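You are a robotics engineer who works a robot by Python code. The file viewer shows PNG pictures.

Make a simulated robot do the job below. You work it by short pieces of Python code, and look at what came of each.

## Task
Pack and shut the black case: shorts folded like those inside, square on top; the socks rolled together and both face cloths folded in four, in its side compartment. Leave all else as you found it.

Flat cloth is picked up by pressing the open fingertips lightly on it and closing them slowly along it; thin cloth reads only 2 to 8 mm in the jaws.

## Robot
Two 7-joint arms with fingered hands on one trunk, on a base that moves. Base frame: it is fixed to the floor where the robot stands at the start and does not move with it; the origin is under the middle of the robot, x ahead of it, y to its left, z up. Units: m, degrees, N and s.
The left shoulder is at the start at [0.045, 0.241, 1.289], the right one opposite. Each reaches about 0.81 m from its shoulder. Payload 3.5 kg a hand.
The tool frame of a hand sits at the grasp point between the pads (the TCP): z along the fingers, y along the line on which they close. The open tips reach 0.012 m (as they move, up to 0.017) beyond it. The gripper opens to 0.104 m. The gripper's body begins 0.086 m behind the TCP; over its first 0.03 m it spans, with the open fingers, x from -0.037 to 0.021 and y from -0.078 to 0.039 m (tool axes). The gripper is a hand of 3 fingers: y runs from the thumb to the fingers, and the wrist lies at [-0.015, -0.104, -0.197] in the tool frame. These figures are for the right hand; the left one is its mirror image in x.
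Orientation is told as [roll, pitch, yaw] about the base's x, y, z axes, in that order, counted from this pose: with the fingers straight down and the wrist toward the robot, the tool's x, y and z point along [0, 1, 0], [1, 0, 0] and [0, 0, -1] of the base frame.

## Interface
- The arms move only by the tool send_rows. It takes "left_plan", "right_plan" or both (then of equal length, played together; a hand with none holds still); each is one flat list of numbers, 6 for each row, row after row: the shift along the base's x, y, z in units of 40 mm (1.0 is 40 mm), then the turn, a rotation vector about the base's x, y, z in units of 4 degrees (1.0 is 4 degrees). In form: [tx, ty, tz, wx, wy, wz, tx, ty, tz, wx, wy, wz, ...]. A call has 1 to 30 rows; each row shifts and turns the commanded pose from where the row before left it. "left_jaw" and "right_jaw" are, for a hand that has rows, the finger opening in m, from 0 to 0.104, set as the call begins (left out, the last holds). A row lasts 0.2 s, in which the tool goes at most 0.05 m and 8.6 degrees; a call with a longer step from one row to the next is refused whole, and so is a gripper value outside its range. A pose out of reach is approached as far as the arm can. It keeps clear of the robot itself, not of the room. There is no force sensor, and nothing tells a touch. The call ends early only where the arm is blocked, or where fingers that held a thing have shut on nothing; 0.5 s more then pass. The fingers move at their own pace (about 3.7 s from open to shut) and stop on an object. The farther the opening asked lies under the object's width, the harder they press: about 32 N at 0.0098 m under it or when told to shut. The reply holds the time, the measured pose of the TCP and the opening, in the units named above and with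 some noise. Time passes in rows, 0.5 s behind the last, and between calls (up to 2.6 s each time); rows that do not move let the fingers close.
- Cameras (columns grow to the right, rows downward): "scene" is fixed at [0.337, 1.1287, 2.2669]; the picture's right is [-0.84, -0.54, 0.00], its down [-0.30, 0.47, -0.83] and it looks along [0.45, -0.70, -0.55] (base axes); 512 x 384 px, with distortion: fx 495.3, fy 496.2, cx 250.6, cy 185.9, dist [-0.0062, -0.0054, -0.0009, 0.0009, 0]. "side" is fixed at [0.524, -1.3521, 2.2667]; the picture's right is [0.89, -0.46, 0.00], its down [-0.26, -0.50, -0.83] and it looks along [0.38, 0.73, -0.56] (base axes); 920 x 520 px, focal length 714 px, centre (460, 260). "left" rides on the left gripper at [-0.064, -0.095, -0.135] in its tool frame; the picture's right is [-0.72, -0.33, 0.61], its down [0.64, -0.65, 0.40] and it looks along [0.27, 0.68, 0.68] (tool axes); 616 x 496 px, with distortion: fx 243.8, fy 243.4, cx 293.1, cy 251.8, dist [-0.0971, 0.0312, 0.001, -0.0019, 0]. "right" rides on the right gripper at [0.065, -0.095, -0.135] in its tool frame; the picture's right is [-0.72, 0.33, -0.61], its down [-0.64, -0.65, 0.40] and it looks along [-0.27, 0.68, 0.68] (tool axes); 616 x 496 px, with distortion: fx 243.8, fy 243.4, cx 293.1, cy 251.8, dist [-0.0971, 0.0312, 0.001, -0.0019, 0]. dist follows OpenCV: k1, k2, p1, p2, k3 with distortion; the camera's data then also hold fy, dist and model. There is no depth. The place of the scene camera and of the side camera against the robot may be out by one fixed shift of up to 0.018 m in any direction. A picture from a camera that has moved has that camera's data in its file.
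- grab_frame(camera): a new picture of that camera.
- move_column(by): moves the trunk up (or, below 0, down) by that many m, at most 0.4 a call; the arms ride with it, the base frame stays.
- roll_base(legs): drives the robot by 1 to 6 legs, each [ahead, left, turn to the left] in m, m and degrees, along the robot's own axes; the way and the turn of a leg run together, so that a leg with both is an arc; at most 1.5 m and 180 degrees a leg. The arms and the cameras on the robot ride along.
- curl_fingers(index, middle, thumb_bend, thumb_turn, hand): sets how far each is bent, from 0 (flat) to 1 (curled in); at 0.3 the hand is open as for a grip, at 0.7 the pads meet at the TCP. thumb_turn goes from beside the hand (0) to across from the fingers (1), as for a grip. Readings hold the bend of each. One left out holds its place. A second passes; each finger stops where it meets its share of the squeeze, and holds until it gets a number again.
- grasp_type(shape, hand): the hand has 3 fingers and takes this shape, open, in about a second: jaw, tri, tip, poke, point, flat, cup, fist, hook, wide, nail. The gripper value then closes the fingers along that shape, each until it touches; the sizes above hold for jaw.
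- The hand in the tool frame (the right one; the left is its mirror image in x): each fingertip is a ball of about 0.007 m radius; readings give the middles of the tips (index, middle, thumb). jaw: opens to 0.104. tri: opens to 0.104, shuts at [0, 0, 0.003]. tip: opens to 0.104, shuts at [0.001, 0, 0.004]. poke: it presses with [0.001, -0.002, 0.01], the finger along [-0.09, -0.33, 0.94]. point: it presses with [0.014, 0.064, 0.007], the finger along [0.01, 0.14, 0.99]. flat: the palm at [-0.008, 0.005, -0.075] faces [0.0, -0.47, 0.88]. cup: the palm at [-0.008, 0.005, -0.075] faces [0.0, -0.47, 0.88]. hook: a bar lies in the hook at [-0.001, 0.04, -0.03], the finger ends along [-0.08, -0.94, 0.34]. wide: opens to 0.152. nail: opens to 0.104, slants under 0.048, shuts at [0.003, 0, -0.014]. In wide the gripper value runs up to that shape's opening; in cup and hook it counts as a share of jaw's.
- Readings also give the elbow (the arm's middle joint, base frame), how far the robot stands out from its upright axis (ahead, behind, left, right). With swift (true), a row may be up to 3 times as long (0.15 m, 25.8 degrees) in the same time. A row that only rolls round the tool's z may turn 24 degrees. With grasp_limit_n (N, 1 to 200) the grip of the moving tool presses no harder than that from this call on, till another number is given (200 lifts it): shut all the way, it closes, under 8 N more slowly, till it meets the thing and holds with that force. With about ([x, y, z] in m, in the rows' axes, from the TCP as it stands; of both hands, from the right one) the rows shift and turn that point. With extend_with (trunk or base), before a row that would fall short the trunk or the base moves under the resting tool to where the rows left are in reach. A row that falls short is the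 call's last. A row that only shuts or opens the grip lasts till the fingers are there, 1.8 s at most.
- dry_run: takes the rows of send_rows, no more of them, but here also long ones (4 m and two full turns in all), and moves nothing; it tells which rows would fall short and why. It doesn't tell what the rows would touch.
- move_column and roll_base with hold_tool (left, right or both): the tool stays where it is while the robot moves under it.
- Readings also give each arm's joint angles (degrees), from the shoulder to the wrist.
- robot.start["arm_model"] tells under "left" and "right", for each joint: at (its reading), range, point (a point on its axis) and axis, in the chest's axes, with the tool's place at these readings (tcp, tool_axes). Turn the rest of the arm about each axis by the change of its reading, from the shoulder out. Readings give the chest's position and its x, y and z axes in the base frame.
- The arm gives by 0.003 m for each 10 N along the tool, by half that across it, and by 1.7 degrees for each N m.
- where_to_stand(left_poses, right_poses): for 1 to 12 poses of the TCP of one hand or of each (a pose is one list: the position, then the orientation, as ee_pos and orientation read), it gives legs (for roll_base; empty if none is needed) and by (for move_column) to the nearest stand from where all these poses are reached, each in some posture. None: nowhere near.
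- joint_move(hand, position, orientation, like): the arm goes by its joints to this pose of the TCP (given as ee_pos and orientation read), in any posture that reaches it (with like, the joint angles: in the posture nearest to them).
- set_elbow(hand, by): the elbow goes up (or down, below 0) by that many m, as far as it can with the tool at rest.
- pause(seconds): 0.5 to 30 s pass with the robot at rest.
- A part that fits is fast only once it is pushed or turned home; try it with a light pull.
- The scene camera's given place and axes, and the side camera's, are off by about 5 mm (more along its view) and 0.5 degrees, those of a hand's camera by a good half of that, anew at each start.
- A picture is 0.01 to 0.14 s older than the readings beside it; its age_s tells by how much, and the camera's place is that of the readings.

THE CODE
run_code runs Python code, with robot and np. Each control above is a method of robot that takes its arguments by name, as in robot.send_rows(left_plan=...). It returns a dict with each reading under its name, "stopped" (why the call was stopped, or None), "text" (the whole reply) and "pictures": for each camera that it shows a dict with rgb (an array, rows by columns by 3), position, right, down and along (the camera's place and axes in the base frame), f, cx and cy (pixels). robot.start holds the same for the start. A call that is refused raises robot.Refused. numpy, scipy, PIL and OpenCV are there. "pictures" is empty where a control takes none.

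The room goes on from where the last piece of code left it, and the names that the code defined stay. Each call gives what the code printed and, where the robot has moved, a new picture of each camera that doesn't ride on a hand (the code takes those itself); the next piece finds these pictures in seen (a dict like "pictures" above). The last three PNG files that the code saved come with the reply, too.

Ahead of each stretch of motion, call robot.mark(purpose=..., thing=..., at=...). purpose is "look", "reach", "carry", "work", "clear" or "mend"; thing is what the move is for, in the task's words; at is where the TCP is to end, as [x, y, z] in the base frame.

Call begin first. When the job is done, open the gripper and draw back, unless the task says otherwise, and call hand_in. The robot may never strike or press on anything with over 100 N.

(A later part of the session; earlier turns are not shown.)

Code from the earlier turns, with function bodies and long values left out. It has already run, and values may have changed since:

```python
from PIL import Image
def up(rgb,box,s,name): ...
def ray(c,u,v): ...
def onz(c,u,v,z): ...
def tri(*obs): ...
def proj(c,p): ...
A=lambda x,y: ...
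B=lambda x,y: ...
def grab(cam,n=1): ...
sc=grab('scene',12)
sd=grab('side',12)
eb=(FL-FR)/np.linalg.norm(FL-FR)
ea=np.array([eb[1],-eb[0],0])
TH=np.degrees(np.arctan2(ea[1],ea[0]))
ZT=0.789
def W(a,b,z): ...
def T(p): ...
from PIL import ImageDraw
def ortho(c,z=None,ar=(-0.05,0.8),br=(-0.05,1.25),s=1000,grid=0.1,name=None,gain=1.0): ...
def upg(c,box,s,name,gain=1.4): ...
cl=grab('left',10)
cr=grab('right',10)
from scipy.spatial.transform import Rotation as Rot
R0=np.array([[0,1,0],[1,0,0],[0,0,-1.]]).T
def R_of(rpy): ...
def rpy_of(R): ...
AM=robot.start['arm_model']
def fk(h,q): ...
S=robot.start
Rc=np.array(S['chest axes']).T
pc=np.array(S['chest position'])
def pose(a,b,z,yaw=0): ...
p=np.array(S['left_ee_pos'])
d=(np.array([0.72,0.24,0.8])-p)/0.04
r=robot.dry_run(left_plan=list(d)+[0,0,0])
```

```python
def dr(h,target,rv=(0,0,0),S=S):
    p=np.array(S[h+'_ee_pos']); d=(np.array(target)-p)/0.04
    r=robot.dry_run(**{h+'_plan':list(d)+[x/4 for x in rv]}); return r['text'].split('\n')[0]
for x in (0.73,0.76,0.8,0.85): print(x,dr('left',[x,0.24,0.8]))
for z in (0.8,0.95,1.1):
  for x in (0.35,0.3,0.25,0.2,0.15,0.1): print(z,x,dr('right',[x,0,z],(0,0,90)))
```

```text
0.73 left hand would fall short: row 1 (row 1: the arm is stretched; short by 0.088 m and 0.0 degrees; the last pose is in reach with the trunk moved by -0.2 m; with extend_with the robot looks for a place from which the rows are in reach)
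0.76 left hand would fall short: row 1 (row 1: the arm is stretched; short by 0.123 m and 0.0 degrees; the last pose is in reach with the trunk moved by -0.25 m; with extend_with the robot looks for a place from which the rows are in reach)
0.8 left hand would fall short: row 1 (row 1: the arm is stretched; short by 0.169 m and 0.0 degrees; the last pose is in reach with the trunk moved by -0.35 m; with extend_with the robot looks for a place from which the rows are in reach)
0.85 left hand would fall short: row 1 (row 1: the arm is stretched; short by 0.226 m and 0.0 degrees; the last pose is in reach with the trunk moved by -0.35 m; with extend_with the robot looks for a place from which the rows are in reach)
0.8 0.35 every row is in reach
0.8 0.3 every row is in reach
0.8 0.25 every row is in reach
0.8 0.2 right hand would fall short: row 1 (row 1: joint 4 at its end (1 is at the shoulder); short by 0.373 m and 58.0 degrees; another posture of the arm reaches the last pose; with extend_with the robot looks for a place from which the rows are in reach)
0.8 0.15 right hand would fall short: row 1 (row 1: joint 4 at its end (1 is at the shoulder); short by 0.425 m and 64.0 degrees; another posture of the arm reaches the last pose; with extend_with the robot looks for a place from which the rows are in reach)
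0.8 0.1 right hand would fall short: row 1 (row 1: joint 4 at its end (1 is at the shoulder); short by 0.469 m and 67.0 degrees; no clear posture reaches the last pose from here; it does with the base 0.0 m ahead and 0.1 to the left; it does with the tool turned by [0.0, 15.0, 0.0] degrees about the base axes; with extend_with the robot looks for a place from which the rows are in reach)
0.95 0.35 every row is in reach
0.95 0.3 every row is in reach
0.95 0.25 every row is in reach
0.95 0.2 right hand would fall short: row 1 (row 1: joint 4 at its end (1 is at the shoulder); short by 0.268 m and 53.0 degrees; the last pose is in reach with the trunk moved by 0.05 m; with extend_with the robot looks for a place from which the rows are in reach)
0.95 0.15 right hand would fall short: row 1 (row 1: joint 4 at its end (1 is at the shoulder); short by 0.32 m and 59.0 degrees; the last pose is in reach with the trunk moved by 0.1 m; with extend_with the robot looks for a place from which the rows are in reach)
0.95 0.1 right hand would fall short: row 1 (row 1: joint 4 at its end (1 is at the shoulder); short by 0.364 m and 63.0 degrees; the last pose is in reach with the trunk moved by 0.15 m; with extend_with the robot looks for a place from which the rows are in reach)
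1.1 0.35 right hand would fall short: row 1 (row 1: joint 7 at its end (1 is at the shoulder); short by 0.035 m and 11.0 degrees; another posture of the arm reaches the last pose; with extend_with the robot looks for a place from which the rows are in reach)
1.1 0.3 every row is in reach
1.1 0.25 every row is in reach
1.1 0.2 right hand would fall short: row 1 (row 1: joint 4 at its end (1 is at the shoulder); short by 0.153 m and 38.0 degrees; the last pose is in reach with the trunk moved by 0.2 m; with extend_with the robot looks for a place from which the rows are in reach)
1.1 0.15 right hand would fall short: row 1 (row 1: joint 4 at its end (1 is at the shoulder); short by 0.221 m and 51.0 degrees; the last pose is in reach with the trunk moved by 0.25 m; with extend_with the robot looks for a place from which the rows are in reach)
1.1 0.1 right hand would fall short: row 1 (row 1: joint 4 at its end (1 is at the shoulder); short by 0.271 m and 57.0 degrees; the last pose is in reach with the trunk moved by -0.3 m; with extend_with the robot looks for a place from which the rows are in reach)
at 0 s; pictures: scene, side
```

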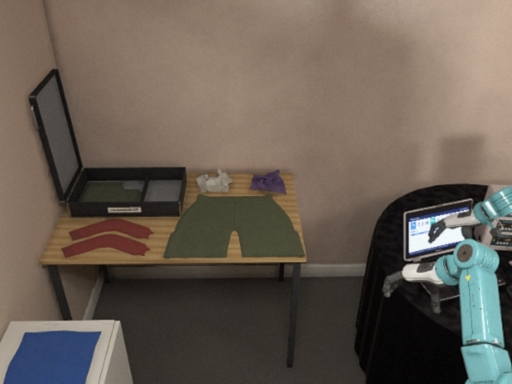

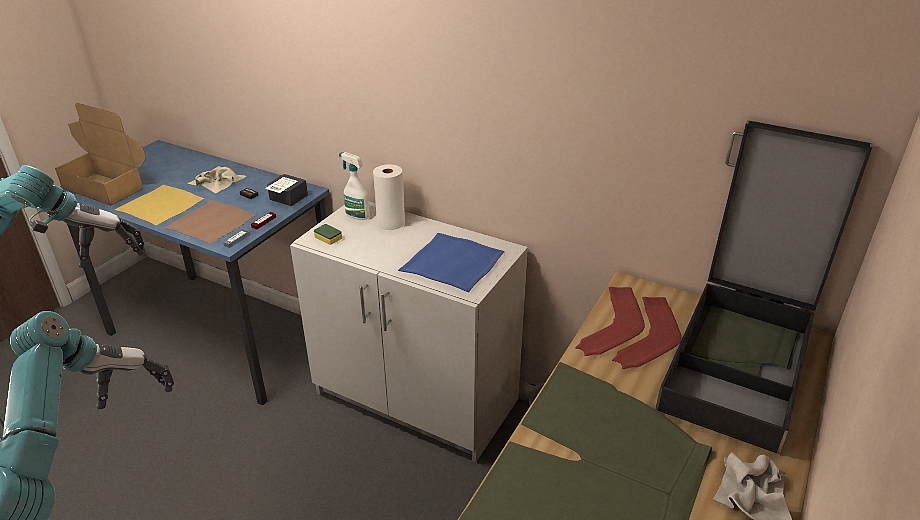

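```python
import time
def rodr(ax,th):
    x,y,z=ax; c,s=np.cos(th),np.sin(th); C=1-c
    return np.array([[c+x*x*C,x*y*C-z*s,x*z*C+y*s],[y*x*C+z*s,c+y*y*C,y*z*C-x*s],[z*x*C-y*s,z*y*C+x*s,c+z*z*C]])
MD={h:dict(p=np.array(AM[h]['point']),a=np.array(AM[h]['axis'])/np.linalg.norm(AM[h]['axis'],axis=1)[:,None],at=np.array(AM[h]['at']),rg=np.array(AM[h]['range']),tcp=np.array(AM[h]['tcp']),R=Rot.from_matrix(np.array(AM[h]['tool_axes']).T).as_matrix()) for h in('left','right')}
def fk(h,q):
    m=MD[h]; R=np.eye(3); t=np.zeros(3); pts=np.zeros((7,3));axs=np.zeros((7,3)); dq=np.radians(np.asarray(q)-m['at'])
    for i in range(7):
        p=m['p'][i]; ax=m['a'][i]
        pts[i]=R@p+t; axs[i]=R@ax
        Ri=rodr(ax,dq[i]); t=R@(p-Ri@p)+t; R=R@Ri
    return R@m['tcp']+t, R@m['R'], pts, axs
# analytic IK over elbow swivel (vectorised)
def rotv(ax,th):
    ax=np.broadcast_to(ax,th.shape+(3,)); return Rot.from_rotvec(ax*th[...,None]).as_matrix()
def sub1(ax,u,v):
    up=u-(u@ax)[...,None]*ax; vp=v-(v@ax)[...,None]*ax
    return np.arctan2(np.cross(up,vp)@ax,(up*vp).sum(-1))
def three(axes,Rt):
    # Rt = R(a0,t0) R(a1,t1) R(a2,t2); both solutions
    a0,a1,a2=axes; v=Rt@a2; k=a0@a1
    al=(k*(a1@a2)-v@a0)/(k*k-1); be=(k*(v@a0)-a1@a2)/(k*k-1); cr=np.cross(a0,a1)
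    g2=np.maximum((1-al**2-be**2-2*al*be*k)/(cr@cr),0); out=[]
    for s in(1,-1):
        c=al[:,None]*a0+be[:,None]*a1+s*np.sqrt(g2)[:,None]*cr
        t1=sub1(a1,np.broadcast_to(a2,c.shape),c); t0=sub1(a0,c,v)
        Rr=np.swapaxes(rotv(a0,t0)@rotv(a1,t1),1,2)@Rt
        u=np.cross(a2,a1); t2=sub1(a2,np.broadcast_to(u,c.shape),Rr@u)
        out.append(np.stack([t0,t1,t2],1))
    return out
SW=np.radians(np.arange(-180,180,5.))
def ik_all(h,p,R):
    m=MD[h]; Sh=m['p'][1];E0=m['p'][3];W0=m['p'][5]
    Rt=R@m['R'].T; Wp=p+Rt@(W0-m['tcp']); d=np.linalg.norm(Wp-Sh)
    l1=np.linalg.norm(E0-Sh); l2=np.linalg.norm(W0-E0)
    if d>l1+l2-0.001 or d<0.15: return None,d
    q4=np.degrees(np.arccos((d*d-l1*l1-l2*l2)/(2*l1*l2))); q40=np.degrees(np.arccos((E0-Sh)@(W0-E0)/l1/l2))
    d4=np.radians(q4-q40); R4=rodr(m['a'][3],d4); W1=E0+R4@(W0-E0)
    u=(W1-Sh)/np.linalg.norm(W1-Sh); v=(Wp-Sh)/d; cr=np.cross(u,v); Ra=rodr(cr/(np.linalg.norm(cr)+1e-12),np.arctan2(np.linalg.norm(cr),u@v))
    Rs=rotv(v,SW)@Ra; El=Sh+Rs@(E0-Sh)
    Rw=np.swapaxes(Rs@R4,1,2)@Rt; res=[]
    for s in three(m['a'][:3],Rs):
        for w in three(m['a'][4:],Rw):
            q=np.degrees(np.concatenate([s,np.full((len(SW),1),d4),w],1))+m['at']; q=(q+180)%360-180
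            mg=np.minimum(q-m['rg'][:,0],m['rg'][:,1]-q); mg[:,3]+=0
            res.append(np.concatenate([q,mg.min(1)[:,None],El,np.broadcast_to(Wp,El.shape)],1))
    res=np.concatenate(res); return res[res[:,7]>0],d
for h in('left','right'):
    p,R,_,_=fk(h,S[h+'_joint angles']); t=time.time(); res,d=ik_all(h,p,R); print(time.time()-t,len(res),d)
    i=np.argmin(np.abs(res[:,:7]-S[h+'_joint angles']).sum(1)); print(res[i]); print(fk(h,res[0,:7])[0]-p)
```

```text
0.0025196075439453125 52 0.4217888137855093
[131.9817  41.9983 -82.6749  98.7     91.9884 -97.8147  56.9005  17.1853   0.1983   0.4212   0.1654   0.3048   0.206    0.3092]
[ 0. -0.  0.]
0.0016334056854248047 50 0.3517820831205549
[ 116.7877   47.6978  -74.985   117.2     -96.5051   98.3091 -112.201    16.6909    0.2161   -0.445     0.1074    0.2909   -0.2002    0.2207]
[ 0.0001 -0.      0.0002]
at 0 s; pictures: none, as the robot has not moved
```

```python
import re
def need(x,z):
    t=dr('left',[x,0.255,z]); m=re.search(r'trunk moved by (-?[\d.]+) m',t); return float(m.group(1)) if m else (0 if 'every row' in t else -9)
for z in (0.8,0.55):
  last=None
  for x in np.arange(0.5 if z<0.7 else 0.64,0.98,0.01):
    n=need(x,z)
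    if n!=last: print(z,round(x,2),n); last=n
    if n==-9: break
```

```text
0.8 0.64 0
0.8 0.66 -0.1
0.8 0.69 -0.15
0.8 0.72 -0.2
0.8 0.75 -0.25
0.8 0.77 -0.3
0.8 0.8 -0.35
0.8 0.82 -0.3
0.8 0.84 -0.35
0.8 0.86 -9
0.55 0.5 -0.15
0.55 0.57 -0.2
0.55 0.64 -0.25
0.55 0.69 -0.3
0.55 0.74 -0.35
0.55 0.83 -9
at 0 s; pictures: scene, side
```

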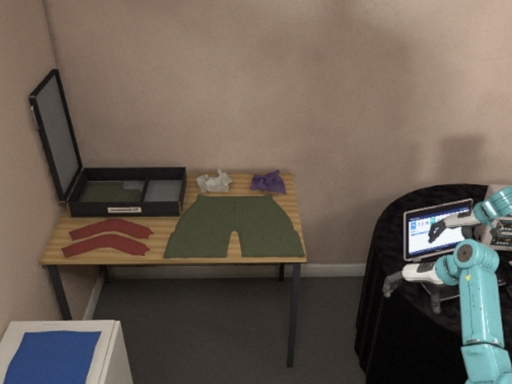

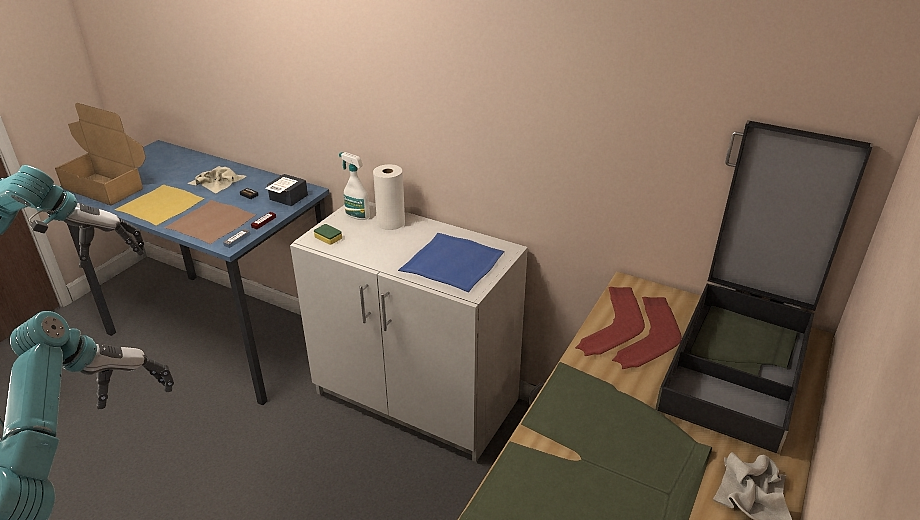

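```python
RT=np.array([ea,eb,[0,0,1.]]).T   # table->base
def Rz(d): return rodr(np.array([0,0,1.]),np.radians(d))
def Rx(d): return rodr(np.array([1.,0,0]),np.radians(d))
def Ry(d): return rodr(np.array([0,1.,0]),np.radians(d))
def tool(yaw=0,roll=0,pitch=0):
    # table frame. yaw of closing line; roll = tilt about the closing line (+: fingers point to its left); pitch (-: fingers point ahead)
    return Rz(yaw)@Rx(roll)@Ry(pitch)@R0
def chest_model(a,b,hd,by):
    bow=max(0,-by-0.19); pit=4+bow*130
    Rch=Rz(hd)@Ry(pit); sh=np.array([a,b,0])+Rz(hd)@np.array([0.045+0.8*bow,0,1.289+by])
    return sh-Rch@np.array([0.02,0,0]),Rch
def segd(p,q,r,s,n=7):
    t=np.linspace(0,1,n)[:,None,None]; X=p+(q-p)*t
    d=s-r; u=np.clip(((X-r)@d)/(d@d),0,1); return np.linalg.norm(X-(r+u[...,None]*d),axis=-1).min(0)
def feas(h,p,R,ch,full=False):
    pc,Rch=ch; res,d=ik_all(h,Rch.T@(np.asarray(p)-pc),Rch.T@R)
    if res is None or len(res)==0: return (-1,d) if not full else None
    El=res[:,8:11];Wp=res[:,11:14]
    tr=segd(El,Wp,np.array([0,0,0.25]),np.array([0,0,-0.6]))
    Ew=El@Rch.T+pc
    ok=(tr>0.17)&((Ew[:,2]>ZT+0.07)|(Ew[:,0]<-0.07))&(Ew[:,1]<1.12)
    ok&=(res[:,2]*(-1)>-100)
    if not ok.any(): return (-2,d) if not full else None
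    res=res[ok]
    if full: return res
    return res[:,7].max(),d
def fold1(yl,yr,tl0,tl1,tr0,tr1):
    out=[]
    for s in (0,.25,.5,.75,1):
        th=np.pi*s
        out.append((('left',[0.04,0.317+0.29*np.cos(th),ZT+0.01+0.27*np.sin(th)],Rx(tl0+(tl1-tl0)*s)@tool(yl)),('right',[0.47,0.317+0.18*np.cos(th),ZT+.01+0.17*np.sin(th)],Rx(tr0+(tr1-tr0)*s)@tool(yr))))
    return out
best=[]
for tl1 in (0,20,35):
  path=fold1(0,0,0,tl1,0,35); best=[]
  for a in (-0.18,-0.24,-0.3):
    for b in (0,0.1,0.2,0.3):
      for hd in (0,15,30,45,60):
        for by in (-0.1,-0.2,-0.3):
            if np.hypot(a-.05,b-.03)<0.3: continue
            ch=chest_model(a,b,hd,by); m=99;dm=0
            for st in path:
                for x in st:
                    f,d=feas(*x,ch); m=min(m,f);dm=max(dm,d)
                    if m<0:break
                if m<0:break
            if m>0: best.append((round(m),round(dm,3),a,b,hd,by))
  print(tl1,sorted(best)[::-1][:8])
```

```text
0 []
20 []
35 []
at 0 s; pictures: none, as the robot has not moved
```

```python
for hd in (0,20,35,50):
  for a in (-0.2,-0.27):
    for by in (-0.15,-0.25):
      line=[]
      path=fold1(0,0,0,35,0,35)
      for st in path:
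        okb=[]
        for b in np.arange(-0.3,0.61,0.05):
            ch=chest_model(a,b,hd,by)
            if min(feas(*x,ch)[0] for x in st)>5: okb.append(round(b,2))
        line.append((okb[0],okb[-1]) if okb else None)
      print(hd,a,by,[None if l is None else '%.2f..%.2f'%l for l in line])
```

```text
0 -0.2 -0.15 [None, None, None, None, None]
0 -0.2 -0.25 [None, None, None, None, None]
0 -0.27 -0.15 [None, None, None, None, None]
0 -0.27 -0.25 [None, None, None, None, None]
20 -0.2 -0.15 [None, None, None, None, None]
20 -0.2 -0.25 [None, None, '0.05..0.05', None, None]
20 -0.27 -0.15 ['0.50..0.60', '0.35..0.55', '0.20..0.30', '0.05..0.05', None]
20 -0.27 -0.25 [None, None, None, None, None]
35 -0.2 -0.15 ['0.25..0.45', '0.15..0.15', '-0.00..0.10', None, '-0.20..-0.20']
35 -0.2 -0.25 ['0.20..0.20', '0.10..0.15', '-0.05..-0.00', None, None]
35 -0.27 -0.15 ['0.35..0.60', '0.25..0.50', '0.10..0.25', '-0.05..-0.00', '-0.10..-0.10']
35 -0.27 -0.25 ['0.25..0.50', '0.15..0.30', '0.05..0.05', '-0.15..-0.15', '-0.20..-0.20']
50 -0.2 -0.15 ['0.20..0.45', '0.10..0.35', '-0.05..0.10', '-0.25..-0.15', '-0.25..-0.20']
50 -0.2 -0.25 ['0.10..0.40', '0.05..0.25', '-0.10..-0.00', '-0.30..-0.20', '-0.30..-0.30']
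50 -0.27 -0.15 ['0.25..0.55', '0.15..0.45', '-0.00..0.20', '-0.15..-0.05', '-0.20..-0.10']
50 -0.27 -0.25 ['0.15..0.50', '0.10..0.30', '-0.05..0.05', '-0.25..-0.15', '-0.30..-0.20']
at 0 s; pictures: none, as the robot has not moved
```

```python
def stage(s):
    th=np.pi*s
    return [0.04,0.317+0.29*np.cos(th),ZT+0.01+0.27*np.sin(th)],[0.47,0.317+0.18*np.cos(th),ZT+.01+0.17*np.sin(th)]
t=time.time()
for hd,a,by in [(30,-0.25,-0.15),(45,-0.22,-0.15),(45,-0.27,-0.1),(60,-0.22,-0.1),(75,-0.22,-0.1)]:
  for b in (0.0,0.1,0.2):
    if np.hypot(a-.05,b-.03)<0.29: continue
    ch=chest_model(a,b,hd,by); print('--',hd,a,b,by)
    for i,h in enumerate(('left','right')):
        o=[]
        for s,tl in ((0,0),(.5,0),(1,0),(1,30)):
            ys=[y for y in range(-120,151,15) if feas(h,stage(s)[i],Rx(tl)@tool(y),ch)[0]>4]
            o.append('%d..%d'%(ys[0],ys[-1]) if ys else '-')
        print('   ',h,o)
print(time.time()-t)
```

```text
-- 30 -0.25 0.0 -0.15
    left ['-45..150', '-120..150', '-120..30', '-105..-15']
    right ['-', '-', '0..45', '-45..45']
-- 30 -0.25 0.1 -0.15
    left ['-105..150', '-120..150', '-105..-15', '-']
    right ['-', '-', '-45..75', '-75..60']
-- 30 -0.25 0.2 -0.15
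    left ['-120..150', '-120..120', '-', '-']
    right ['-', '-30..60', '-75..75', '-90..60']
-- 45 -0.22 0.2 -0.15
    left ['-120..150', '-120..75', '-', '-']
    right ['15..60', '-75..120', '-120..120', '-120..90']
-- 45 -0.27 0.0 -0.1
    left ['0..90', '-120..150', '-90..15', '-']
    right ['-', '-', '-30..60', '-60..60']
-- 45 -0.27 0.1 -0.1
    left ['-45..120', '-120..105', '-', '-']
    right ['-', '-15..60', '-60..75', '-90..60']
-- 45 -0.27 0.2 -0.1
    left ['-75..135', '-120..45', '-', '-']
    right ['-', '-60..90', '-75..75', '-105..60']
-- 60 -0.22 0.2 -0.1
    left ['-60..120', '-105..0', '-', '-']
    right ['-15..90', '-105..150', '-120..135', '-120..90']
-- 75 -0.22 0.2 -0.1
    left ['-30..75', '-60..0', '-', '-']
    right ['-45..105', '-120..150', '-120..135', '-120..75']
1.4323327541351318
at 0 s; pictures: none, as the robot has not moved
```

```python
ST=dict(S)
def upd(r):
    for k,v in r.items():
        if k not in('pictures',): ST[k]=v
    if r.get('stopped'): print('STOPPED:',r['stopped'])
    for k in r:
        if 'short' in k or 'note' in k: print(k,r[k])
    return r
def basepose():
    x,y,h=ST['robot x, y, heading']; t=T([x,y,0]); return t[0],t[1],h-TH
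def leg_to(a,b,hd,frm=None):
    a0,b0,h0=basepose() if frm is None else frm
    dh=hd-h0; d=Rz(-(h0+dh/2))@np.array([a-a0,b-b0,0]); k=np.sinc(np.radians(dh/2)/np.pi)
    return [float(d[0]/k),float(d[1]/k),float(dh)]
def tp(h): return T(ST[h+'_ee_pos'])
def tR(h): return RT.T@R_of(ST[h+'_orientation'])
def chest(): return T(ST['chest position']),RT.T@np.array(ST['chest axes']).T
def show():
    print('t',ST['clock'],'base',np.round(basepose(),3),'chest',chest()[0],'pitch',round(np.degrees(-np.arcsin(ST['chest axes'][0][2])),1),'travel',ST['trunk travel left (down, up)'])
    for h in('left','right'):
        print(h,tp(h),'rpy',np.round(rpy_of(tR(h)),1),'open',ST[h+'_opening'],'bend',ST[h+'_bend'],'q',ST[h+'_joint angles'],'elbow',T(ST[h+'_elbow']))
def mark(p,thing,at): robot.mark(purpose=p,thing=thing,at=[float(x) for x in W(*at)])
print(basepose()); L=leg_to(-0.27,0.30,40); print(L)
mark('reach','shorts',(0.04,0.607,0.80))
r=upd(robot.roll_base(legs=[L])); print(r['text']); show()
```

```text
(np.float64(-0.876685078649132), np.float64(-0.6366709690836903), np.float64(57.10800409896417))
[1.1077937168860266, 0.1658519698658215, -17.108004098964173]
clock: 6.1
left_ee_pos: [1.6135, 0.0482, 1.38]
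left_orientation: [0.0, 0.0, -17.1]
left_opening: 0.1036
left_shape: jaw
left_bend: [0.3, 0.3, 0.3, 0.97]
left_fingertips: [[-0.0063, 0.058, 0.0033], [0.0114, 0.0585, 0.0038], [-0.0007, -0.0586, 0.0025]]
left_joint angles: [132.0, 42.0, -82.7, 98.7, 91.9, -97.8, 56.9]
left_elbow: [1.47, 0.333, 1.441]
right_ee_pos: [1.4835, -0.3051, 1.2928]
right_orientation: [0.0, 0.0, -17.1]
right_opening: 0.1036
right_shape: jaw
right_bend: [0.3, 0.3, 0.3, 0.97]
right_fingertips: [[0.0059, 0.058, 0.0033], [-0.0111, 0.0584, 0.0039], [-0.001, -0.059, 0.0021]]
right_joint angles: [116.8, 47.7, -75.0, 117.2, -96.5, 98.3, -112.2]
right_elbow: [1.229, -0.499, 1.382]
trunk travel left (down, up): [-0.384, 0.37]
robot x, y, heading: [1.1227, -0.0004, -16.8]
stands out: [0.53, 0.24, 0.49, 0.51]
chest position: [1.1461, -0.0076, 1.2903]
chest axes: [[0.9535, -0.2931, -0.07], [0.2938, 0.9559, -0.0001], [0.067, -0.0205, 0.9975]]
t 6.1 base [-0.263  0.307 40.308] chest [-0.2444  0.3225  1.2903] pitch 4.0 travel [-0.384, 0.37]
left [-0.0375  0.7453  1.38  ] rpy [ 0.  0. 40.] open 0.1036 bend [0.3, 0.3, 0.3, 0.97] q [132.0, 42.0, -82.7, 98.7, 91.9, -97.8, 56.9] elbow [-0.3545  0.7795  1.441 ]
right [0.1886 0.4443 1.2928] rpy [ 0.  0. 40.] open 0.1036 bend [0.3, 0.3, 0.3, 0.97] q [116.8, 47.7, -75.0, 117.2, -96.5, 98.3, -112.2] elbow [0.2132 0.1253 1.382 ]
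at 6 s; pictures: scene, side
```

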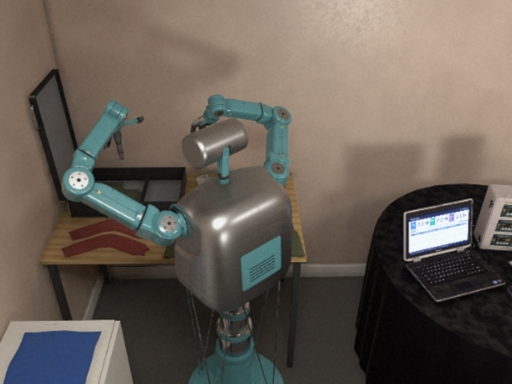

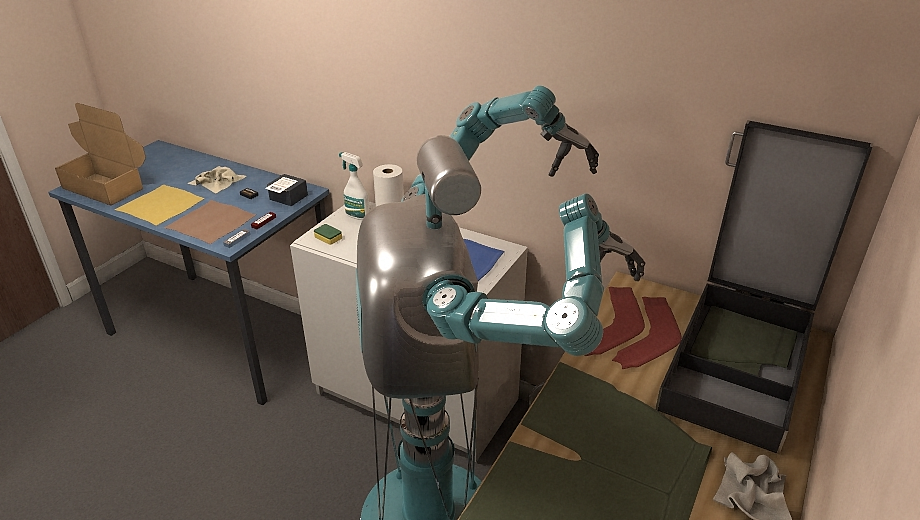

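```python
cl=grab('left',8); cr=grab('right',8); sd1=grab('side',6); sc1=grab('scene',6)
upg(cl,(0,0,616,496),2,'a.png',1.2); upg(cr,(0,0,616,496),2,'b.png',1.2)
def drawbox(c,lo,hi,s=2,box=None):
    Rc=np.array(ST['chest axes']).T; pc=np.array(ST['chest position'])
    im=Image.fromarray(c['rgb']).resize((c['rgb'].shape[1]*s,c['rgb'].shape[0]*s),Image.LANCZOS); d=ImageDraw.Draw(im)
    import itertools
    V=list(itertools.product(*zip(lo,hi)))
    for u,v in itertools.combinations(V,2):
        if sum(x!=y for x,y in zip(u,v))==1:
            d.line([tuple((proj(c,Rc@np.array(w)+pc)+.5)*s) for w in(u,v)],fill=(255,255,0))
    return im.crop([x*s for x in box])
lo,hi=(-0.14,-0.17,-0.38),(0.13,0.17,0.1)
i1=drawbox(sd1,lo,hi,2,(300,120,560,520)); i2=drawbox(sc1,lo,hi,3,(130,110,350,384))
im=Image.new('RGB',(1200,830)); im.paste(i1,(0,0)); im.paste(i2,(530,0)); im.save('c.png')
```

```text
at 6 s; pictures: a.png, b.png, c.png
```

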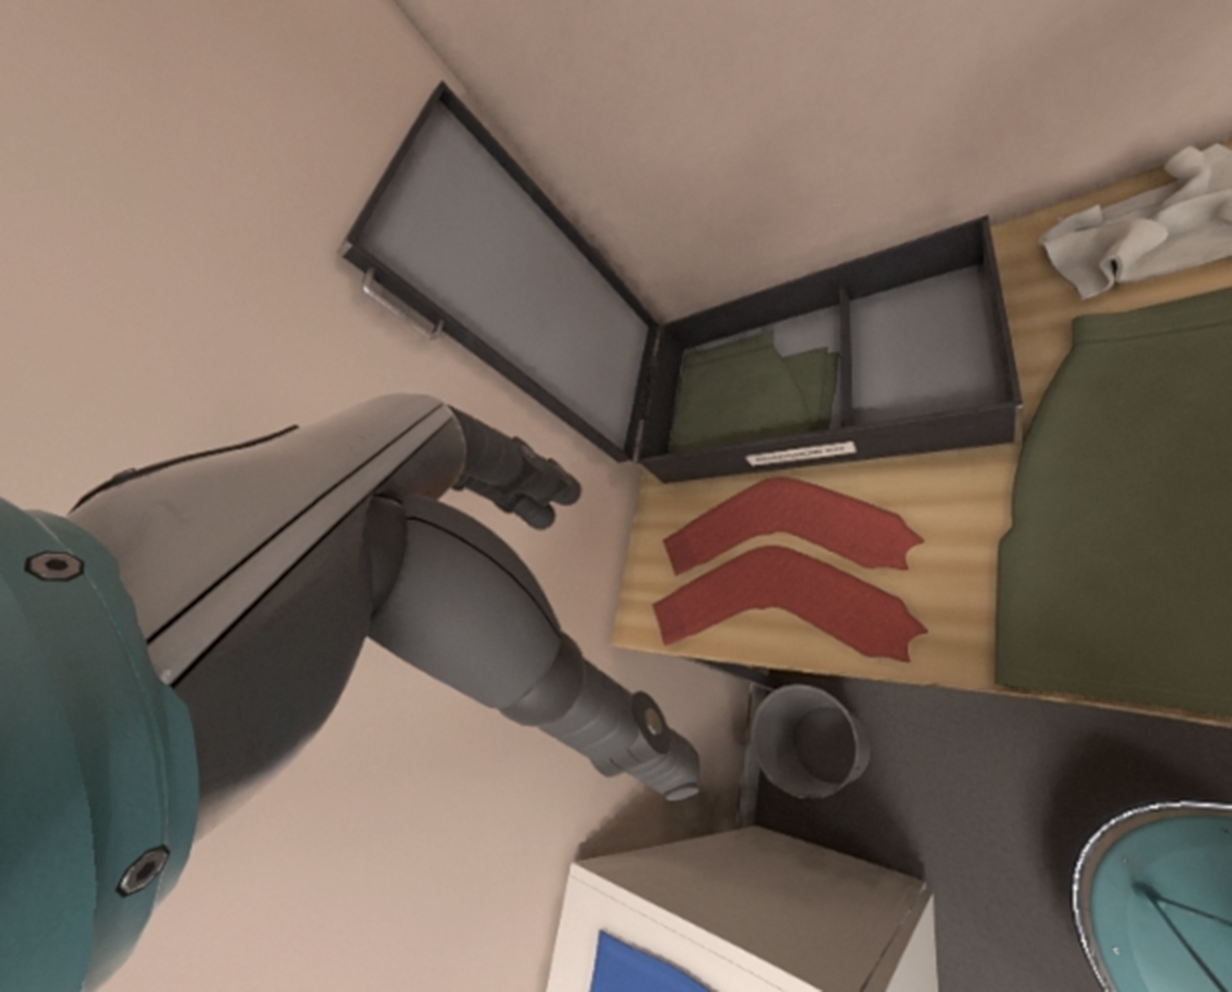

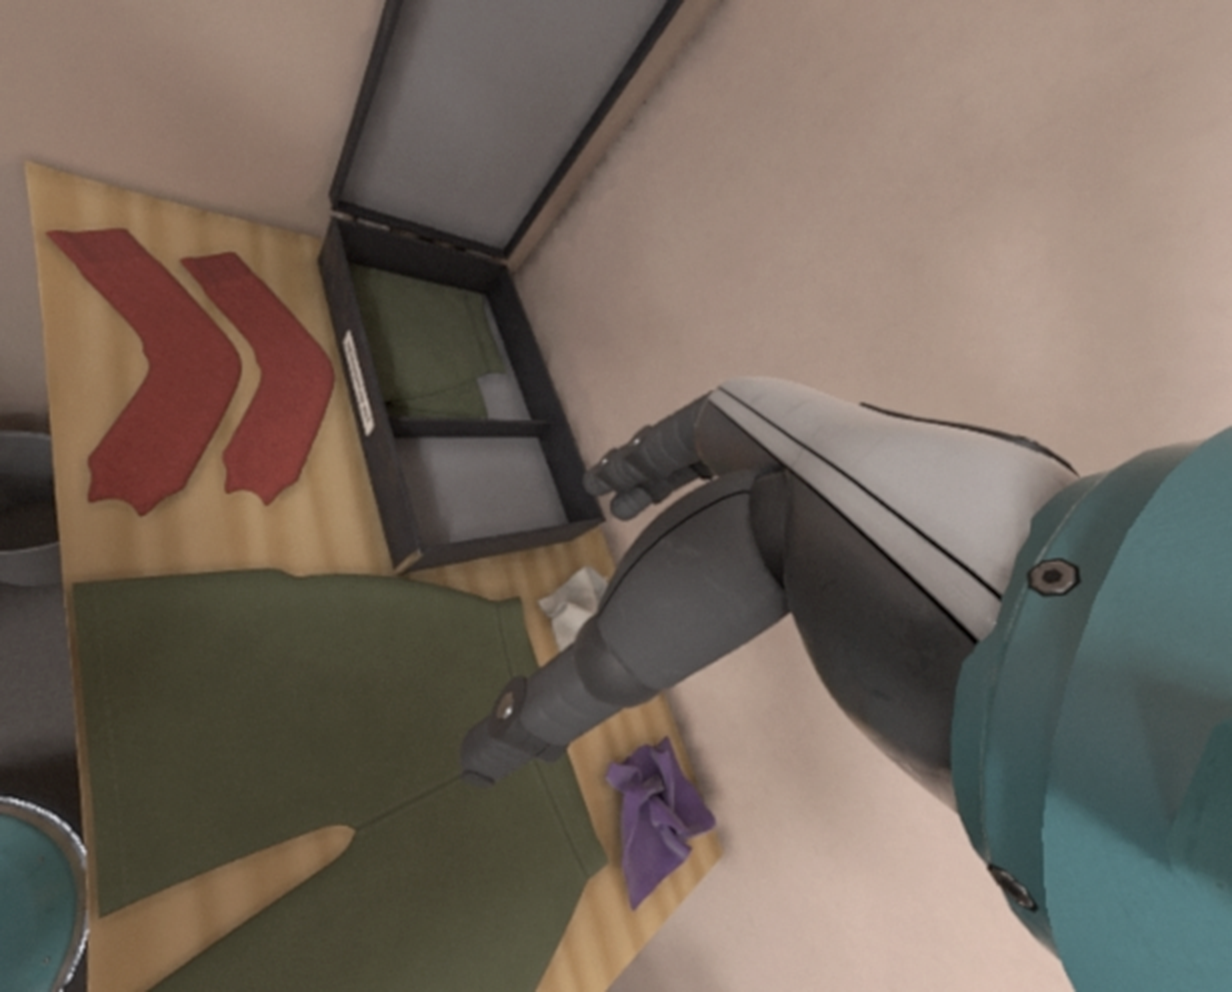

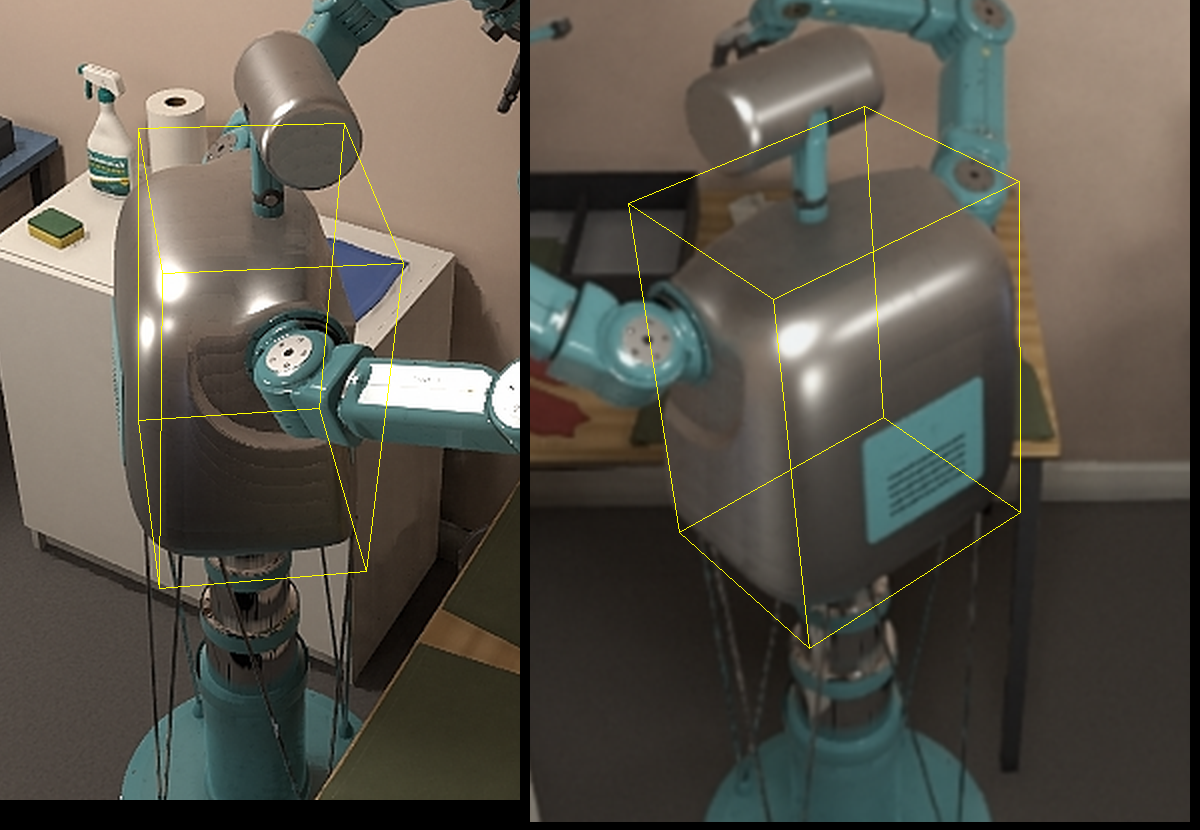

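```python
Lc=lambda x,y:(cl,x/2-.25,y/2-.25); Rr=lambda x,y:(cr,x/2-.25,y/2-.25)
feat={'table FL':(Lc(612,647),Rr(25,159)),'sock1 toe':(Lc(928,631),Rr(141,517)),'sock1 toe b':(Lc(909,662),Rr(89,502)),'sock2 toe':(Lc(925,541),Rr(268,506)),'sock1 cuff':(Lc(664,645),Rr(46,233)),
'hem':(Lc(996,685),Rr(73,584)),'waist':(Lc(1074,318),Rr(521,599)),'case top FR':(Lc(1021,404),Rr(420,551)),'case top BR':(Lc(988,216),Rr(603,519)),'case bot FR':(Lc(1013,442),Rr(396,573)),'case top FL':(Lc(637,461),Rr(334,214)),
'case top BL':(Lc(663,324),Rr(508,261)),'div top back':(Lc(843,287),Rr(547,422)),'pile waist':(Lc(773,328),Rr(506,372)),'pile hem':(Lc(829,347),Rr(485,415))}
for k,(a,b) in feat.items():
    p,e=tri(a,b); print(k,T(p),e)
ortho(cl,name='a.png',gain=1.3,br=(0.2,1.25));ortho(cr,name='b.png',gain=1.3)
```

```text
table FL [0.0122 1.1656 0.8114] [0.0027, 0.0027]
sock1 toe [0.0767 0.6917 0.8111] [0.0011, 0.0011]
sock1 toe b [0.0379 0.7129 0.8099] [0.0005, 0.0005]
sock2 toe [0.1959 0.6929 0.8083] [0.0003, 0.0003]
sock1 cuff [0.0238 1.0603 0.8111] [0.0011, 0.0011]
hem [0.0222 0.6275 0.8141] [0.0, 0.0]
waist [0.5032 0.5068 0.8116] [0.0017, 0.0017]
case top FR [0.3262 0.5816 0.8994] [0.0007, 0.0007]
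case top BR [0.6336 0.5833 0.9079] [0.0023, 0.0023]
case bot FR [0.335  0.5864 0.7954] [0.0017, 0.0017]
case top FL [0.3271 1.1215 0.8993] [0.0004, 0.0004]
case top BL [0.6377 1.1154 0.909 ] [0.0008, 0.0008]
div top back [0.6271 0.7832 0.8692] [0.0005, 0.0005]
pile waist [0.6153 0.9158 0.8294] [0.0033, 0.0033]
pile hem [0.5285 0.8123 0.8402] [0.0024, 0.0024]
at 6 s; pictures: a.png, b.png
```

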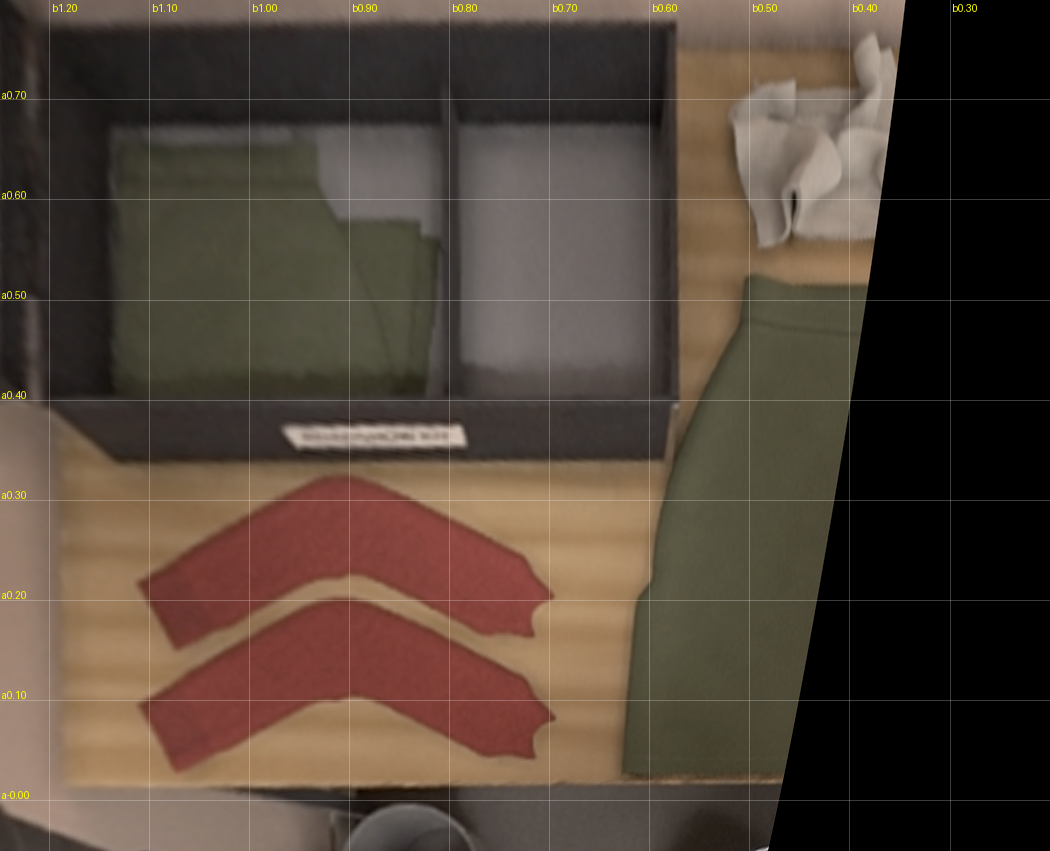

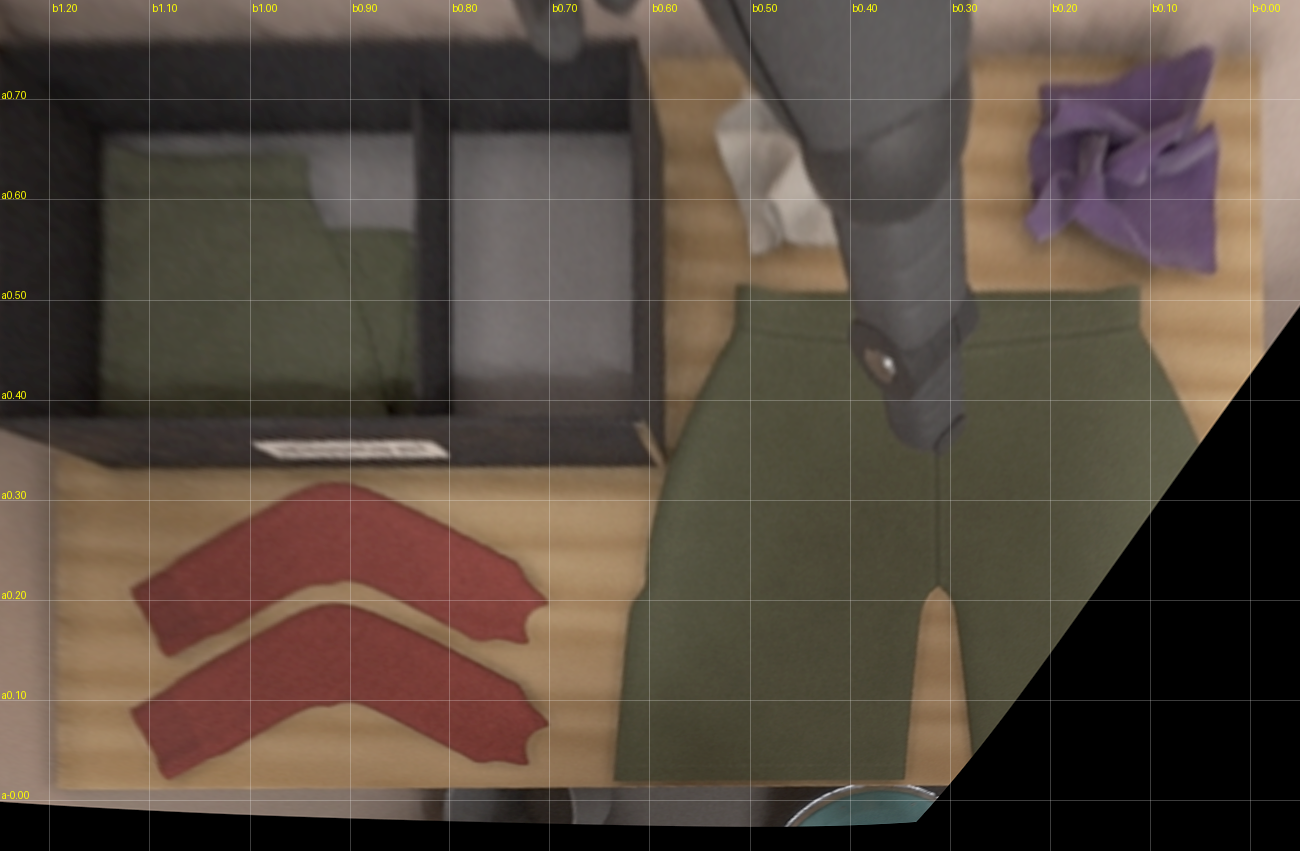

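```python
ZT=0.808
from scipy.spatial.transform import Slerp
def boxd(X,lo=np.array([-0.16,-0.17,-0.36]),hi=np.array([0.11,0.17,0.09]),r=0.05):
    return np.linalg.norm(np.maximum(np.maximum(lo+r-X,X-hi+r),0),axis=-1)-r
def feas(h,p,R,ch,full=False):
    pc,Rch=ch; pl=Rch.T@(np.asarray(p)-pc); res,d=ik_all(h,pl,Rch.T@R)
    if res is None or len(res)==0: return (-1,d) if not full else None
    El=res[:,8:11];Wp=res[:,11:14]; t=np.linspace(0,1,6)[:,None,None]; Sh=MD[h]['p'][1]
    tr=np.minimum(boxd(El+(Wp-El)*t).min(0),boxd(Sh+(El-Sh)*0.6))
    Ew=El@Rch.T+pc
    ok=(tr>0.06)&((Ew[:,2]>ZT+0.08)|(Ew[:,0]<-0.07))&(Ew[:,1]<1.12)
    if not ok.any(): return (-2,d) if not full else None
    res=res[ok]
    if full: return res
    return res[:,7].max(),d
CB=0.311
for by in (-0.1,-0.15,-0.2):
  for yl,yr in ((-45,45),(-65,65),(-90,90)):
    o=[]
    for b,pl,pr,tl,trr in [(0.307,(.045,.595,0.01),(.48,.475,0.01),0,0),(0.307,(.045,CB+.14,.24),(.48,CB+.13,.10),10,0),(0.03,(.045,CB-.137,.24),(.48,CB-.147,.10),10,0),(0.03,(.045,CB-.28,.02),(.48,CB-.16,.02),30,25),(0.0,(.045,CB-.28,.02),(.48,CB-.16,.02),45,30)]:
        ch=chest_model(-0.263,b,40,by)
        o.append('L%3d/%.2f R%3d/%.2f'%(*feas('left',np.array(pl)+[0,0,ZT],Rx(tl)@tool(yl),ch),*feas('right',np.array(pr)+[0,0,ZT],Rx(trr)@tool(yr),ch)))
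    print(by,yl,' | '.join(o))
```

```text
-0.1 -45 L 49/0.43 R 30/0.57 | L 31/0.37 R 54/0.54 | L 31/0.37 R 54/0.54 | L -1/0.46 R 48/0.55 | L -1/0.48 R 41/0.56
-0.1 -65 L 48/0.47 R -1/0.59 | L 32/0.40 R 39/0.56 | L 32/0.40 R 39/0.56 | L -1/0.48 R 22/0.58 | L -1/0.49 R -1/0.59
-0.1 -90 L 39/0.51 R -1/0.63 | L 26/0.45 R -1/0.60 | L 26/0.45 R -1/0.60 | L -1/0.51 R -1/0.62 | L -1/0.53 R -1/0.63
-0.15 -45 L 43/0.42 R 41/0.56 | L 34/0.38 R 57/0.53 | L 34/0.38 R 57/0.53 | L -1/0.45 R 57/0.53 | L -1/0.46 R 53/0.54
-0.15 -65 L 50/0.45 R -1/0.58 | L 32/0.42 R 43/0.56 | L 32/0.42 R 43/0.56 | L -1/0.46 R 40/0.56 | L -1/0.48 R 33/0.57
-0.15 -90 L 41/0.49 R -1/0.62 | L 26/0.46 R -1/0.60 | L 26/0.46 R -1/0.60 | L -1/0.50 R -1/0.60 | L -1/0.52 R -1/0.61
-0.2 -45 L 38/0.40 R 51/0.54 | L 34/0.40 R 57/0.52 | L 34/0.40 R 57/0.52 | L -1/0.44 R 66/0.51 | L -1/0.45 R 63/0.52
-0.2 -65 L 48/0.43 R 37/0.57 | L 31/0.43 R 48/0.55 | L 31/0.43 R 48/0.55 | L -1/0.46 R 53/0.54 | L -1/0.47 R 48/0.55
-0.2 -90 L 43/0.48 R -1/0.61 | L 25/0.47 R -1/0.59 | L 25/0.47 R -1/0.59 | L -1/0.49 R -1/0.58 | L -1/0.51 R -1/0.59
at 6 s; pictures: none, as the robot has not moved
```

```python
for b,hd,by in ((0.03,40,-0.18),(-0.03,40,-0.18),(0.03,25,-0.18),(0.03,25,-0.25)):
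  ch=chest_model(-0.263,b,hd,by); print(b,hd,by)
  for tl in (0,15,30,45):
    print('  tilt',tl,[(y,int(feas('left',[.045,CB-.28,ZT+.02],Rx(tl)@tool(y),ch)[0])) for y in range(-120,46,15)], 'R',int(feas('right',[.48,CB-.16,ZT+.02],Rx(tl)@tool(45),ch)[0]))
ch=chest_model(-0.263,0.03,40,-0.18)
for y,tl in((-45,0),(-45,15),(-90,0)):
    res=feas('left',[.045,CB-.28,ZT+.02],Rx(tl)@tool(y),ch,True)
    if res is not None: print(y,tl,res[np.argsort(-res[:,7])[:4],:11].round(2))
```

```text
0.03 40 -0.18
  tilt 0 [(-120, 1), (-105, 6), (-90, 11), (-75, 14), (-60, 16), (-45, 16), (-30, 14), (-15, -2), (0, -2), (15, -2), (30, -1), (45, -1)] R 56
  tilt 15 [(-120, -1), (-105, -1), (-90, 2), (-75, 5), (-60, 6), (-45, 6), (-30, -2), (-15, -2), (0, -1), (15, -1), (30, -1), (45, -1)] R 61
  tilt 30 [(-120, -1), (-105, -1), (-90, -1), (-75, -1), (-60, -1), (-45, -1), (-30, -1), (-15, -1), (0, -1), (15, -1), (30, -1), (45, -1)] R 61
  tilt 45 [(-120, -1), (-105, -1), (-90, -1), (-75, -1), (-60, -1), (-45, -1), (-30, -1), (-15, -1), (0, -1), (15, -1), (30, -1), (45, -1)] R 55
-0.03 40 -0.18
  tilt 0 [(-120, 9), (-105, 15), (-90, 20), (-75, 23), (-60, 25), (-45, 26), (-30, 24), (-15, 21), (0, 17), (15, -2), (30, -2), (45, -2)] R 42
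  tilt 15 [(-120, 2), (-105, 7), (-90, 12), (-75, 15), (-60, 17), (-45, 16), (-30, 15), (-15, 12), (0, -2), (15, -2), (30, -1), (45, -1)] R 51
  tilt 30 [(-120, -1), (-105, -1), (-90, 3), (-75, 5), (-60, 7), (-45, 7), (-30, -2), (-15, -2), (0, -1), (15, -1), (30, -1), (45, -1)] R 53
  tilt 45 [(-120, -1), (-105, -1), (-90, -1), (-75, -1), (-60, -1), (-45, -1), (-30, -1), (-15, -1), (0, -1), (15, -1), (30, -1), (45, -1)] R 49
0.03 25 -0.18
  tilt 0 [(-120, 19), (-105, 24), (-90, 28), (-75, 30), (-60, 30), (-45, 26), (-30, 24), (-15, 21), (0, 15), (15, -2), (30, -2), (45, -1)] R -1
  tilt 15 [(-120, 10), (-105, 15), (-90, 18), (-75, 20), (-60, 20), (-45, 18), (-30, 15), (-15, -2), (0, -2), (15, -1), (30, -1), (45, -1)] R 20
  tilt 30 [(-120, 0), (-105, 4), (-90, 8), (-75, 9), (-60, 9), (-45, 7), (-30, -2), (-15, -2), (0, -1), (15, -1), (30, -1), (45, -1)] R 24
  tilt 45 [(-120, -1), (-105, -1), (-90, -1), (-75, -1), (-60, -1), (-45, -1), (-30, -1), (-15, -1), (0, -1), (15, -1), (30, -1), (45, -1)] R -1
0.03 25 -0.25
  tilt 0 [(-120, 20), (-105, 24), (-90, 26), (-75, 25), (-60, 20), (-45, 17), (-30, -2), (-15, -2), (0, -2), (15, -2), (30, -1), (45, -1)] R 51
  tilt 15 [(-120, 10), (-105, 14), (-90, 16), (-75, 17), (-60, 16), (-45, -2), (-30, -2), (-15, -2), (0, -1), (15, -1), (30, -1), (45, -1)] R 59
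  tilt 30 [(-120, 0), (-105, 3), (-90, 5), (-75, 6), (-60, -2), (-45, -2), (-30, -1), (-15, -1), (0, -1), (15, -1), (30, -1), (45, -1)] R 64
  tilt 45 [(-120, -1), (-105, -1), (-90, -1), (-75, -1), (-60, -1), (-45, -1), (-30, -1), (-15, -1), (0, -1), (15, -1), (30, -1), (45, -1)] R 58
-45 0 [[  72.6    -6.88  -91.11  105.94   52.37  -64.27   29.73   16.12    0.3     0.18   -0.09]
 [  72.6    -6.88  -91.11  105.94 -127.62   64.28 -150.27   16.12    0.3     0.18   -0.09]
 [  68.72   -6.9   -88.38  105.94 -129.29   67.51 -153.09   16.1     0.3     0.18   -0.11]
 [  68.72   -6.9   -88.38  105.94   50.7   -67.51   26.92   16.1     0.3     0.18   -0.11]]
-45 15 [[  72.18  -16.64  -90.59  101.08   48.76  -81.27   27.6     6.36    0.29    0.13   -0.09]
 [  72.18  -16.64  -90.59  101.08 -131.23   81.27 -152.4     6.36    0.29    0.13   -0.09]
 [  68.3   -16.67  -88.35  101.08 -133.89   84.22 -155.13    6.33    0.28    0.13   -0.1 ]
 [  68.3   -16.67  -88.35  101.08   46.1   -84.21   24.88    6.33    0.28    0.13   -0.1 ]]
-90 0 [[ 77.3  -11.39 -90.48  85.94  95.35 -61.15 -38.24  11.61   0.3    0.15  -0.06]
 [ 77.3  -11.39 -90.48  85.94 -84.65  61.15 141.76  11.61   0.3    0.15  -0.06]
 [ 73.95 -11.45 -87.37  85.94 -88.3   64.67 142.    11.55   0.3    0.15  -0.08]
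 [ 73.95 -11.45 -87.37  85.94  91.69 -64.67 -38.    11.55   0.3    0.15  -0.08]]
at 6 s; pictures: none, as the robot has not moved
```

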